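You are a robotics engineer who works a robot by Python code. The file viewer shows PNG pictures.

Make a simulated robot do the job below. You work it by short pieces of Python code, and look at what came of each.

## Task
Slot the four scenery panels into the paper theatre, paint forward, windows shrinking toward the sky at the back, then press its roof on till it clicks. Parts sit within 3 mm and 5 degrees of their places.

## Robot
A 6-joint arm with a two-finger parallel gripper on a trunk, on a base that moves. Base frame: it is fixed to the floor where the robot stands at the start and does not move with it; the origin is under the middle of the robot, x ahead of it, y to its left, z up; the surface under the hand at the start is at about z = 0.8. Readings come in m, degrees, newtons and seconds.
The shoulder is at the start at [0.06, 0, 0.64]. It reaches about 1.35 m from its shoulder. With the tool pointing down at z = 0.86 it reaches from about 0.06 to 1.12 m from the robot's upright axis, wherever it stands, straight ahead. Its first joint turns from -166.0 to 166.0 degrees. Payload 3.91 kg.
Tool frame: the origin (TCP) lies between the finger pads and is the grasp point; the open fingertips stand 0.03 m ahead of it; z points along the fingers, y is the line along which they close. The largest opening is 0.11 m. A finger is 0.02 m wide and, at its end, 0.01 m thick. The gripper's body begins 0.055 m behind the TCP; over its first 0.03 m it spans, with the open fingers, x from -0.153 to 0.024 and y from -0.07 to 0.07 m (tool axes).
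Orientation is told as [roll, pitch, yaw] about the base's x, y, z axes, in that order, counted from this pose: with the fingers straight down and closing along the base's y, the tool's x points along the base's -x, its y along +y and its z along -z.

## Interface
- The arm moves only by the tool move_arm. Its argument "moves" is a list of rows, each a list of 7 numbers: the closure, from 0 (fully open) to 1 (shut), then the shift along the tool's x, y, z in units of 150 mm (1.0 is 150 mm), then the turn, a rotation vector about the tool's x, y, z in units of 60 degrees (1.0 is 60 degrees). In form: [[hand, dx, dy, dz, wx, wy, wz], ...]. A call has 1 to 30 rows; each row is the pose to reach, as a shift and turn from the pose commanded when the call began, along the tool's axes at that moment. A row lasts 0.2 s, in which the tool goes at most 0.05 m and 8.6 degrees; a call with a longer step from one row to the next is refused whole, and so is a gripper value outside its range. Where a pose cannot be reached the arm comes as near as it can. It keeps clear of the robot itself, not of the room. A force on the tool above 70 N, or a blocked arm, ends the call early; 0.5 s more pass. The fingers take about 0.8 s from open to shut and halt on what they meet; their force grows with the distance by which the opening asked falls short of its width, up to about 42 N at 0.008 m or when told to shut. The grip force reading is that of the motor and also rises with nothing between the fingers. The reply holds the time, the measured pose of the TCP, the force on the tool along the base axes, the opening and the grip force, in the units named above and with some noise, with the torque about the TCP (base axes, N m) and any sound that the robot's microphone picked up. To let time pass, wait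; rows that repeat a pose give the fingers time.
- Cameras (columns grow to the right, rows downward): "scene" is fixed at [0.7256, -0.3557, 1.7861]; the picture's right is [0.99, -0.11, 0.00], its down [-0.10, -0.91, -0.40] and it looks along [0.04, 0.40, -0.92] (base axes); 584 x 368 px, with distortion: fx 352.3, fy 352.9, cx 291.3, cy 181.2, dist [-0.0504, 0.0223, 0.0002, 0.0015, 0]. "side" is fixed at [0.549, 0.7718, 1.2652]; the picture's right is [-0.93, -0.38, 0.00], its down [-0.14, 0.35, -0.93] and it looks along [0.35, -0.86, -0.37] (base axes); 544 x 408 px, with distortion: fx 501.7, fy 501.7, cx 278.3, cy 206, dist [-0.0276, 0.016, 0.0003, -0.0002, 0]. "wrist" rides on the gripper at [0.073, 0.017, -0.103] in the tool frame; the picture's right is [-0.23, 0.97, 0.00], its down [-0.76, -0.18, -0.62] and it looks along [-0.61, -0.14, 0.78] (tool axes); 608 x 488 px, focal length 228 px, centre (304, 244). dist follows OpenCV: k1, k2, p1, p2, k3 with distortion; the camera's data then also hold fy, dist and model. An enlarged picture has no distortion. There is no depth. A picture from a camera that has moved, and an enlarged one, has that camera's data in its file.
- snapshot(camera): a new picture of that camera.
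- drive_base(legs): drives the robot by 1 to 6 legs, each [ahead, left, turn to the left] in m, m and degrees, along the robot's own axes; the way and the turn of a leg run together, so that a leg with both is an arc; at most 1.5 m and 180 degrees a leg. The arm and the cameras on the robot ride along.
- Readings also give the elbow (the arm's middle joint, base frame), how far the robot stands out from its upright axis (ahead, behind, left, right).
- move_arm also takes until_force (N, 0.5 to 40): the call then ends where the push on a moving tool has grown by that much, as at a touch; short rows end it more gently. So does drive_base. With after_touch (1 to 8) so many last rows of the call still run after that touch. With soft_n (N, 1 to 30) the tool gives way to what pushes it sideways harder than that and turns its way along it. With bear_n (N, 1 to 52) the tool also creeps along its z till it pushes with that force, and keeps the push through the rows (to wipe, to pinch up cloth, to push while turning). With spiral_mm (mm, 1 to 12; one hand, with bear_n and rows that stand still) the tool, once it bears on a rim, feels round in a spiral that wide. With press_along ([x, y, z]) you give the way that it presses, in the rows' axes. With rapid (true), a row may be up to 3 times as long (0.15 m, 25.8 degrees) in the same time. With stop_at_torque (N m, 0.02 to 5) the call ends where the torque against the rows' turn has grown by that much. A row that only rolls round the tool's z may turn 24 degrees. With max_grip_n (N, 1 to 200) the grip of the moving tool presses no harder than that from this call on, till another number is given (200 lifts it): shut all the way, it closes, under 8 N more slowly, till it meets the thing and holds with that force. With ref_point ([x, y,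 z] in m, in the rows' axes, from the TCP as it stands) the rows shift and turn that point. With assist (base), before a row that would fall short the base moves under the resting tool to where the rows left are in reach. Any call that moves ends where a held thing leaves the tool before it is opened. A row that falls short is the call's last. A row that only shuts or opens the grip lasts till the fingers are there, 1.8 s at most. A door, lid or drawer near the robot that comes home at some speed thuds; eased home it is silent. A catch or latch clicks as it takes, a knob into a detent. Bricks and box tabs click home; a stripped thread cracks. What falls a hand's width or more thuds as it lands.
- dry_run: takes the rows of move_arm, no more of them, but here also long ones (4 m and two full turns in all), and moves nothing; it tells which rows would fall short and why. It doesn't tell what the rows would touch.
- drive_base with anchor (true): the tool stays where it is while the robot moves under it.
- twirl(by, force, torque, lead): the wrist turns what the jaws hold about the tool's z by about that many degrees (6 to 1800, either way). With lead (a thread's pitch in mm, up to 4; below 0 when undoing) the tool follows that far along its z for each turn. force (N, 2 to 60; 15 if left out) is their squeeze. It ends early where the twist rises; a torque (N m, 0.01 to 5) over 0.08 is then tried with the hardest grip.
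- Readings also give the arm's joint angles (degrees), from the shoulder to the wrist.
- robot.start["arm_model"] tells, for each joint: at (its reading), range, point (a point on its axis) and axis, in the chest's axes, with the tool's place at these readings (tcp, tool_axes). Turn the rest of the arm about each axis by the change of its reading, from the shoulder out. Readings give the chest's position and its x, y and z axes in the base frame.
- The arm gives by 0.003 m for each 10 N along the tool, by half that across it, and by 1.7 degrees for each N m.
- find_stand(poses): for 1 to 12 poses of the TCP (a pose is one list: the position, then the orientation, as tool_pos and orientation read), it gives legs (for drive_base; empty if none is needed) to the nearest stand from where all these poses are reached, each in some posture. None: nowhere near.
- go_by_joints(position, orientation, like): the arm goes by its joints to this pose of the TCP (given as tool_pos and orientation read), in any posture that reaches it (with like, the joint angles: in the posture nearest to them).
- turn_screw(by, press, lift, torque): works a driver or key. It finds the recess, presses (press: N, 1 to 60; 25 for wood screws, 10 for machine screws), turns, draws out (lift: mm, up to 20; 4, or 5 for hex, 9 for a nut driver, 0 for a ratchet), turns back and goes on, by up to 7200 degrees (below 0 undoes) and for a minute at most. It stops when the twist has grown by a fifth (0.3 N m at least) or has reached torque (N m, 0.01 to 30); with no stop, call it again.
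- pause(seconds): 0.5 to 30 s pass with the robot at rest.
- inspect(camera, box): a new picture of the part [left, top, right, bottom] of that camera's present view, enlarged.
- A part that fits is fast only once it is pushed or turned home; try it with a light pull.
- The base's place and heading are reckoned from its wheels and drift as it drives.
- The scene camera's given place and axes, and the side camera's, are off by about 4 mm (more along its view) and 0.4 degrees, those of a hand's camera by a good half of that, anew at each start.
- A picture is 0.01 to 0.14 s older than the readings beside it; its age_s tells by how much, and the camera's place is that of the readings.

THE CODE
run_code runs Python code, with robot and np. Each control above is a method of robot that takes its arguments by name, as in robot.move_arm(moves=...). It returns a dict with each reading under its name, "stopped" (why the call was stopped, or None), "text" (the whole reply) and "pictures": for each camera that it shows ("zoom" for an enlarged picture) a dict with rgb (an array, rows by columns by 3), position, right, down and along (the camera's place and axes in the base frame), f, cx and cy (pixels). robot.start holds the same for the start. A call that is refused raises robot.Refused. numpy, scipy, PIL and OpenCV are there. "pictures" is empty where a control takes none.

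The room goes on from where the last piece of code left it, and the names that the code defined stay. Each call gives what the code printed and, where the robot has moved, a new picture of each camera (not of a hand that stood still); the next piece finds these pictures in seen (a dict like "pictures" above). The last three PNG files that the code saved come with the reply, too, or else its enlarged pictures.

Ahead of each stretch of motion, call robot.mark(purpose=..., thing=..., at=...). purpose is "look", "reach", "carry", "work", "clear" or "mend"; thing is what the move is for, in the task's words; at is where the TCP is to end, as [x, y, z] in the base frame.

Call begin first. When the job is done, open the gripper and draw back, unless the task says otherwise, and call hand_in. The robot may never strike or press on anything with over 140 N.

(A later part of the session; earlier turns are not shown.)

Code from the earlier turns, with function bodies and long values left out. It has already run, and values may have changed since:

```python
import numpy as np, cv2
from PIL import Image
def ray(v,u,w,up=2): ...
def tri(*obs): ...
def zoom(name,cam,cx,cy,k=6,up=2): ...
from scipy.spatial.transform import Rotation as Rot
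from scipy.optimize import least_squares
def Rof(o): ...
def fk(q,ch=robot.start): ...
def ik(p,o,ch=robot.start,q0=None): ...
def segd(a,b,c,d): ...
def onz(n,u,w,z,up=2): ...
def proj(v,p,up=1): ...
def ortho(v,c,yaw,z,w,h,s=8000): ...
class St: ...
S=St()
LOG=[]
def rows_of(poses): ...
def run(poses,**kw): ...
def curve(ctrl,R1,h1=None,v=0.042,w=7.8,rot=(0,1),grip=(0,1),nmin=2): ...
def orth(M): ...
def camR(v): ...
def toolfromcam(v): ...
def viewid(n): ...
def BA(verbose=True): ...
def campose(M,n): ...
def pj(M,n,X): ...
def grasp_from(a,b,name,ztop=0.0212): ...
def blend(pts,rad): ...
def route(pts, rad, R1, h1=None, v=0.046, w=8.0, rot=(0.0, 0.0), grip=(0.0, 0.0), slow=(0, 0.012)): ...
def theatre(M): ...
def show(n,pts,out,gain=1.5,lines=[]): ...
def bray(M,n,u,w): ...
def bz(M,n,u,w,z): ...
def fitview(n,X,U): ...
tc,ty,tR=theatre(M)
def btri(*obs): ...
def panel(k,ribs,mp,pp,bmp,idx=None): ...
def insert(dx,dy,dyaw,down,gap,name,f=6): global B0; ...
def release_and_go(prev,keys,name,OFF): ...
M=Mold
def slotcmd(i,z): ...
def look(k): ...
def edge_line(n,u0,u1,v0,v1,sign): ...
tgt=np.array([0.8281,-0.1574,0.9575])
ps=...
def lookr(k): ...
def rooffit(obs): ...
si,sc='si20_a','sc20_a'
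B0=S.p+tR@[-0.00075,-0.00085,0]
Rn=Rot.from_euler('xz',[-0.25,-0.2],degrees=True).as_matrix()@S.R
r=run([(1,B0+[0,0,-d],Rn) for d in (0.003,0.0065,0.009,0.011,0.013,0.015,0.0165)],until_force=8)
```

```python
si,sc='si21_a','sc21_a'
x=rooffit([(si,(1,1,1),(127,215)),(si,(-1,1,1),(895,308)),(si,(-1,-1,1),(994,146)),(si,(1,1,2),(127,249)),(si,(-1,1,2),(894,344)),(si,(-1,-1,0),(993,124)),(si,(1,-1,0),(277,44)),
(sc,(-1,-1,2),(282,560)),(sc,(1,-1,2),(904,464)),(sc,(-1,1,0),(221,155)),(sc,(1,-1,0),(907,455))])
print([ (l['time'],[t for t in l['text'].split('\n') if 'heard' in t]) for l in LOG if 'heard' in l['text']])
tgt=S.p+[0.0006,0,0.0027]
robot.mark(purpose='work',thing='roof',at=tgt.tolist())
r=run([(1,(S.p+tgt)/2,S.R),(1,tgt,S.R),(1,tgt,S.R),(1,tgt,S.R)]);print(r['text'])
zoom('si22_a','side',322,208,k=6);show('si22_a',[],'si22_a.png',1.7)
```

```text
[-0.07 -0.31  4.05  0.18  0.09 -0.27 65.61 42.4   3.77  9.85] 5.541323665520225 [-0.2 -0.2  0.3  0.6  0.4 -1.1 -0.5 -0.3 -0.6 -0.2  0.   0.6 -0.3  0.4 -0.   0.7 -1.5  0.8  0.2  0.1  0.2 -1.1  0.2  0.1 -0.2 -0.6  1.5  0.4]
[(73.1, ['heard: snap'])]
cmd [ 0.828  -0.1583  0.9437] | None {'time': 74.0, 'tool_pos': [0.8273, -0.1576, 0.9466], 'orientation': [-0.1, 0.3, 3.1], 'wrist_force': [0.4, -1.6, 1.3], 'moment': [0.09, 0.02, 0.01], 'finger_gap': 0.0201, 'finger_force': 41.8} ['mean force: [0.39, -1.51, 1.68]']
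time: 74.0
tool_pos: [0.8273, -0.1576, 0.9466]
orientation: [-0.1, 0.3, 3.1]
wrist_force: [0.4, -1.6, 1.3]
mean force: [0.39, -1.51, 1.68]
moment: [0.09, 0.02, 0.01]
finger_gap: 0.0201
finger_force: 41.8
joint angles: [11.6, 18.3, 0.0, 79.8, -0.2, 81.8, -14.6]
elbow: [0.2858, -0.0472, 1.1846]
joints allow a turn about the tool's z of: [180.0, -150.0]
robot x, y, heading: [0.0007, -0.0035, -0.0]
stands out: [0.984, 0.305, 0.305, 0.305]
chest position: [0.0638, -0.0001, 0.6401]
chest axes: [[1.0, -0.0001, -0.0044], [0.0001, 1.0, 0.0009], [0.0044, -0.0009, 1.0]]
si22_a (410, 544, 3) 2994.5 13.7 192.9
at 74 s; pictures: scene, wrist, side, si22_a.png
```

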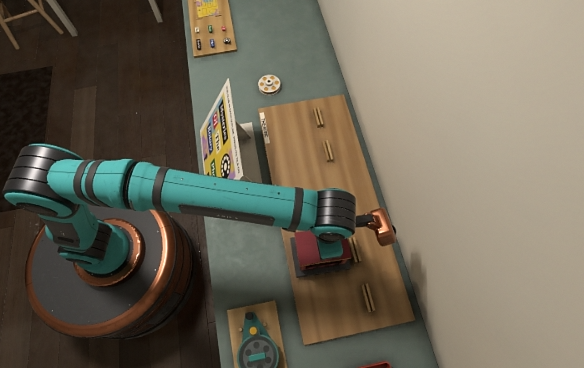

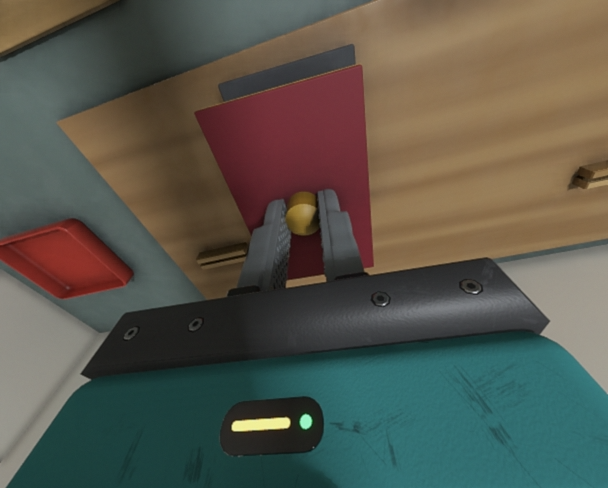

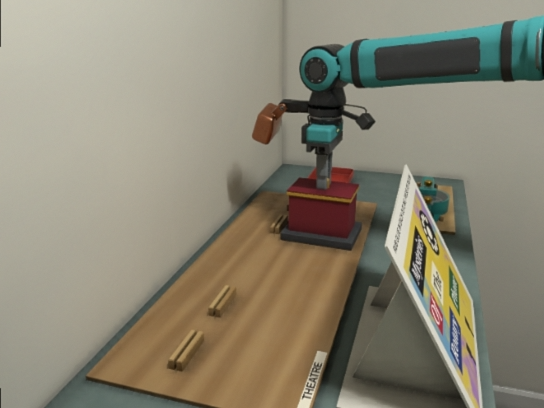

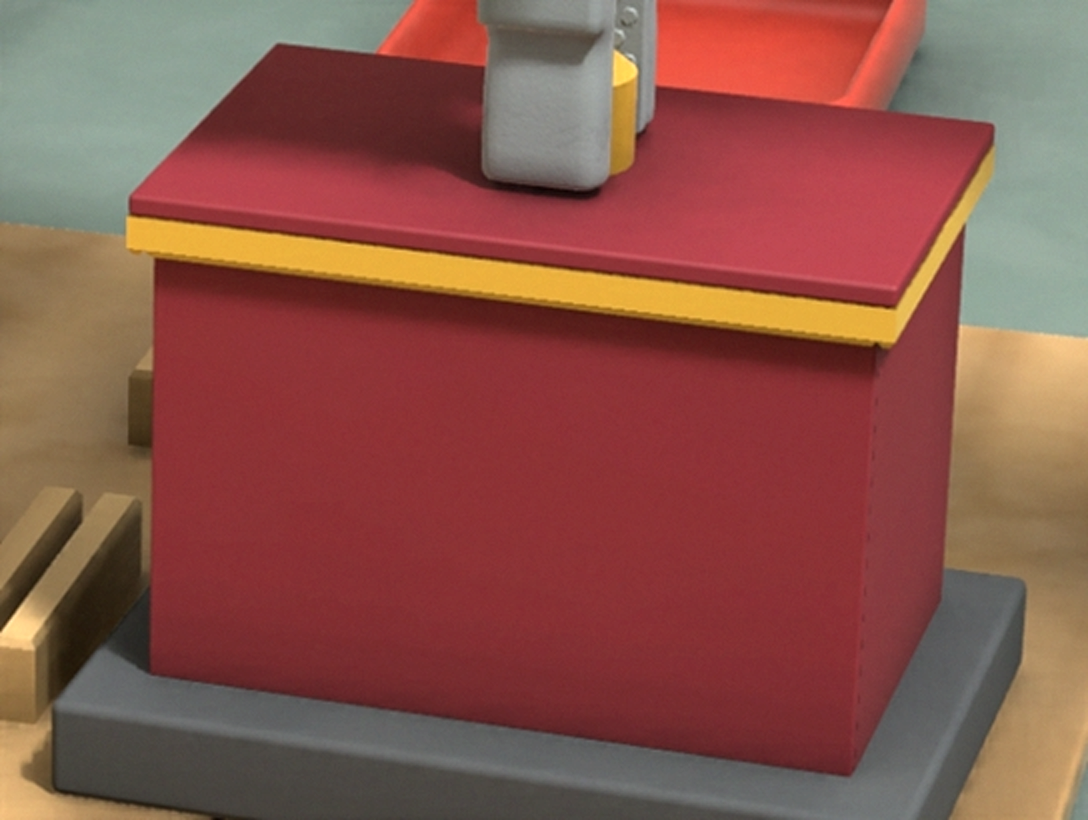

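```python
B0=S.p.copy();tgt=B0+[0,0,0.003]
robot.mark(purpose='work',thing='roof',at=tgt.tolist())
r=run([(1,B0+[0,0,d],S.R) for d in (0.001,0.002,0.003,0.003,0.003)],until_force=5);print(r['text'])
zoom('si23_a','side',322,208,k=6);show('si23_a',[],'si23_a.png',1.7)
```

```text
cmd [ 0.8273 -0.1576  0.9466] | stopped in row 4: the force on the tool changed by as much as was asked; the commanded pose now lies on the row's line, as far along as the tool got {'time': 75.4, 'tool_pos': [0.8273, -0.1576, 0.9466], 'orientation': [-0.1, 0.3, 3.1], 'wrist_force': [-0.3, -1.1, -1.8], 'moment': [0.1, 0.01, 0.03], 'finger_gap': 0.0201, 'finger_force': 41.3} []
time: 75.4
tool_pos: [0.8273, -0.1576, 0.9466]
orientation: [-0.1, 0.3, 3.1]
wrist_force: [-0.3, -1.1, -1.8]
moment: [0.1, 0.01, 0.03]
finger_gap: 0.0201
finger_force: 41.3
joint angles: [11.6, 18.3, 0.0, 79.8, -0.2, 81.8, -14.6]
elbow: [0.2858, -0.0472, 1.1846]
joints allow a turn about the tool's z of: [180.0, -150.0]
robot x, y, heading: [0.0007, -0.0035, -0.0]
stands out: [0.984, 0.305, 0.305, 0.305]
chest position: [0.064, -0.0, 0.6401]
chest axes: [[1.0, -0.0001, -0.0046], [0.0001, 1.0, 0.0008], [0.0046, -0.0008, 1.0]]
stopped in row 4: the force on the tool changed by as much as was asked; the commanded pose now lies on the row's line, as far along as the tool got
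si23_a (410, 544, 3) 2994.5 13.7 192.9
at 75 s; pictures: scene, wrist, side, si23_a.png
```

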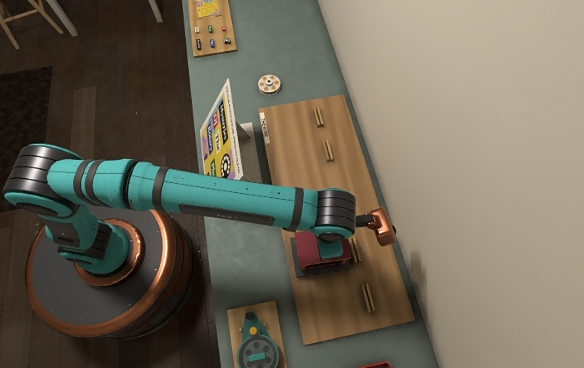

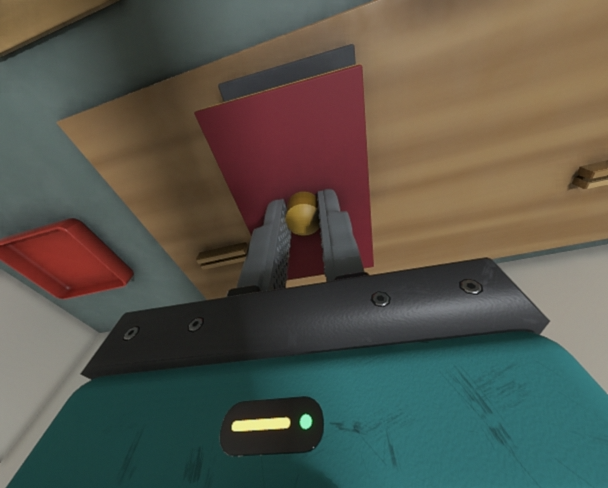

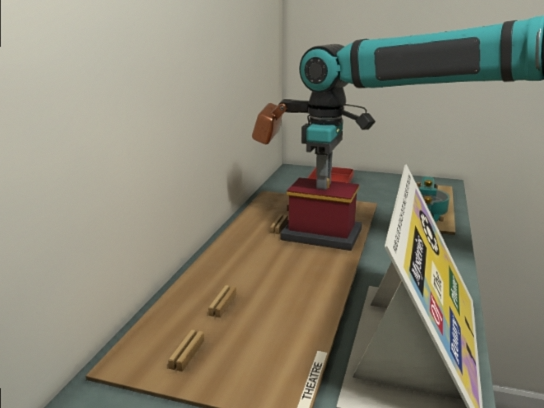

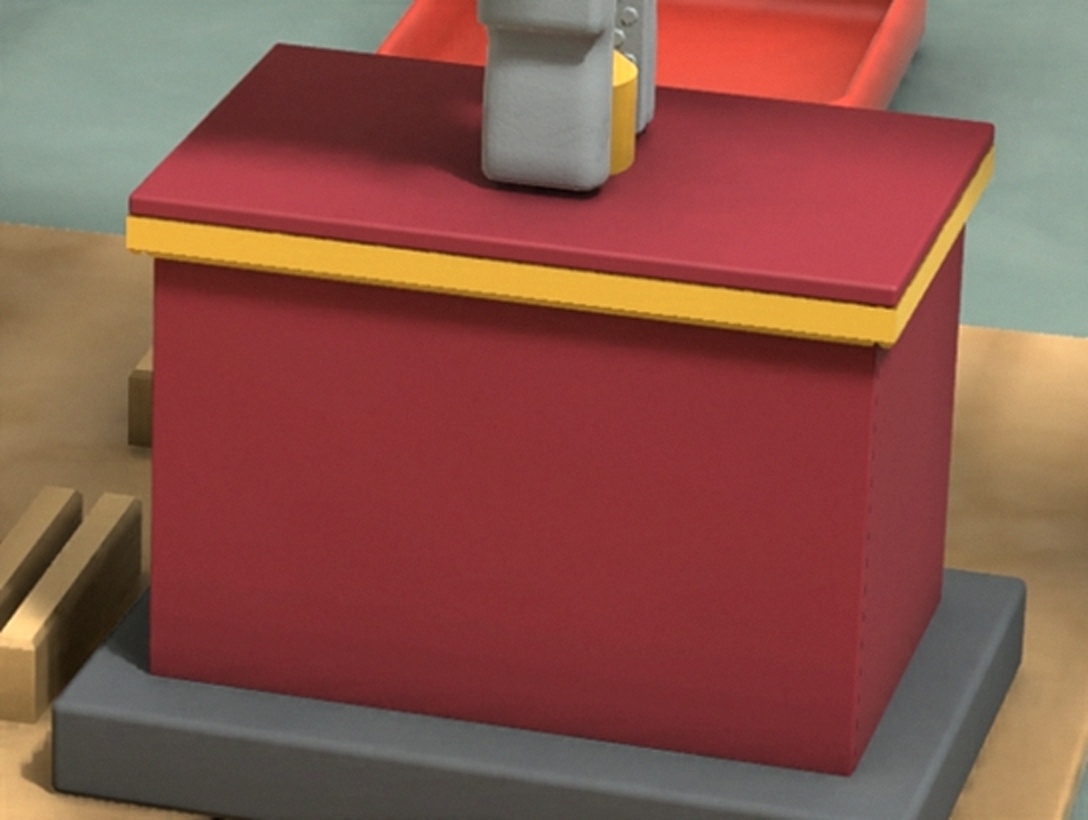

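```python
tgt=np.array([0.81,-0.09,1.10])
robot.mark(purpose='clear',thing='roof',at=tgt.tolist())
first=[(0.72,S.p.copy(),S.R)];S.h=0.72
ps=first+route([[S.p[0],S.p[1],1.03],tgt],[(0.05,0.05)],S.R,0.0,grip=(0,0.01))
r=run(ps);print(r['text'])
zoom('si24_a','side',322,208,k=6);show('si24_a',[],'si24_a.png',1.5)
zoom('sc24_a','scene',324,251,k=6);show('sc24_a',[],'sc24_a.png',1.5)
a=robot.start['pictures']['side']['rgb'];b=robot.snapshot(camera='side')['pictures']['side']['rgb']
Image.fromarray(np.hstack([a,b])).save('cmp.png')
```

```text
cmd [ 0.81 -0.09  1.1 ] | None {'time': 77.4, 'tool_pos': [0.8099, -0.089, 1.1008], 'orientation': [-0.1, 0.3, 3.1], 'wrist_force': [0.3, 0.8, 0.1], 'moment': [-0.03, 0.0, 0.02], 'finger_gap': 0.1088, 'finger_force': 0.0} []
time: 77.4
tool_pos: [0.8099, -0.089, 1.1008]
orientation: [-0.1, 0.3, 3.1]
wrist_force: [0.3, 0.8, 0.1]
moment: [-0.03, 0.0, 0.02]
finger_gap: 0.1088
finger_force: 0.0
joint angles: [6.8, 16.5, 0.0, 66.2, -0.2, 97.2, -9.8]
elbow: [0.2714, -0.0236, 1.1971]
joints allow a turn about the tool's z of: [180.0, -160.0]
robot x, y, heading: [0.0007, -0.0035, -0.0]
stands out: [0.967, 0.305, 0.305, 0.305]
chest position: [0.0638, 0.0002, 0.6401]
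chest axes: [[1.0, -0.0001, -0.0044], [0.0001, 1.0, 0.0004], [0.0044, -0.0004, 1.0]]
si24_a (410, 544, 3) 2994.5 13.7 192.9
sc24_a (372, 584, 3) 2110.7 92.1 -230.2
at 77 s; pictures: scene, wrist, side, si24_a.png, sc24_a.png, cmp.png
```

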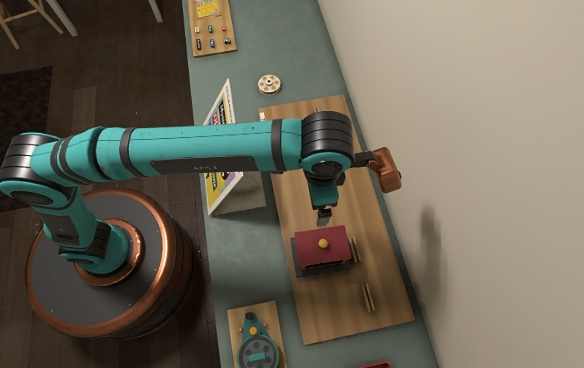

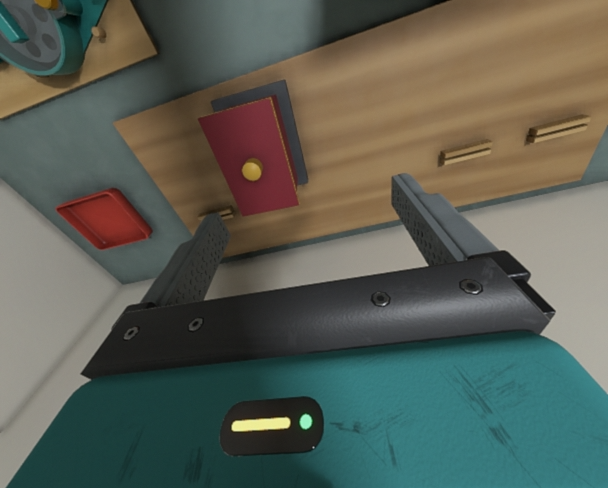

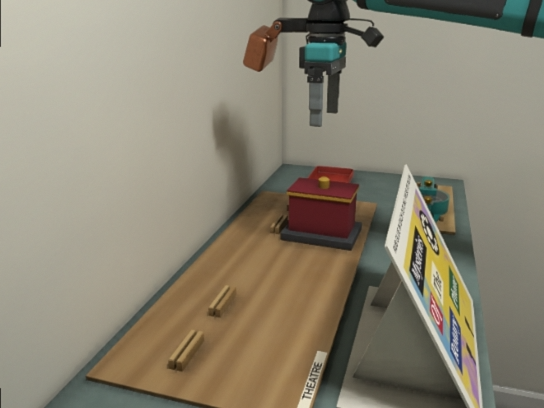

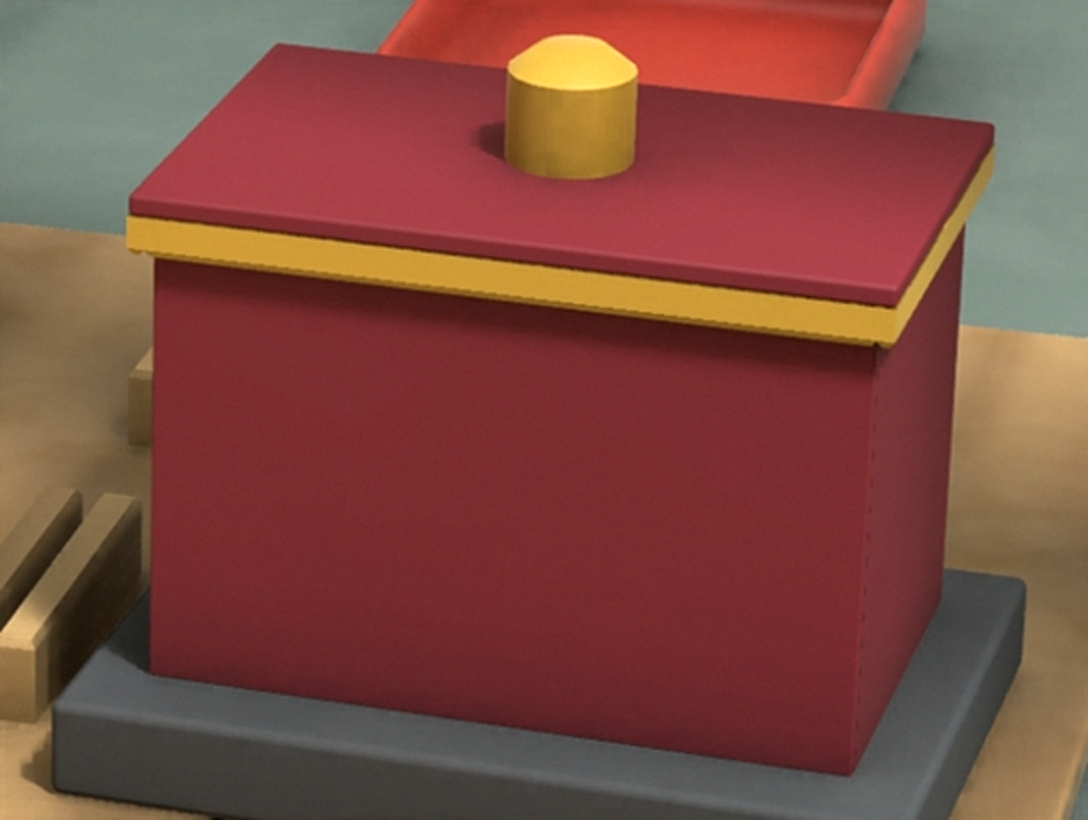

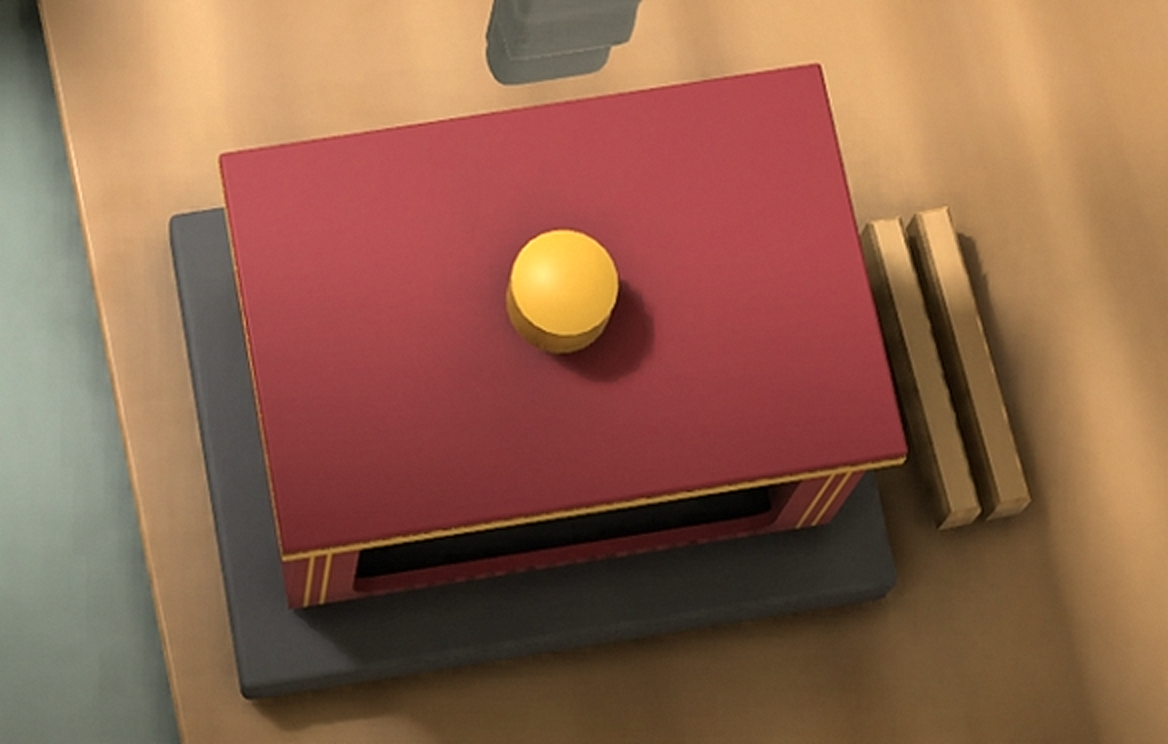

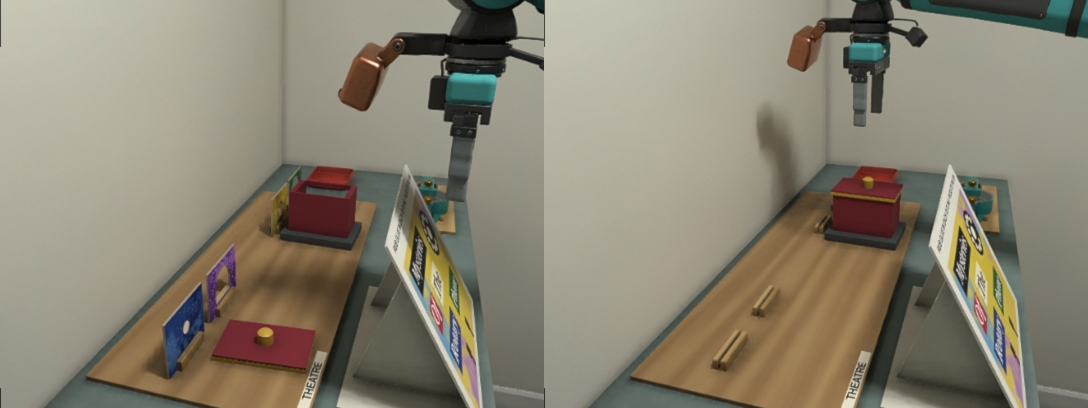

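Request:
hand_in()

```text
Handed in.
```

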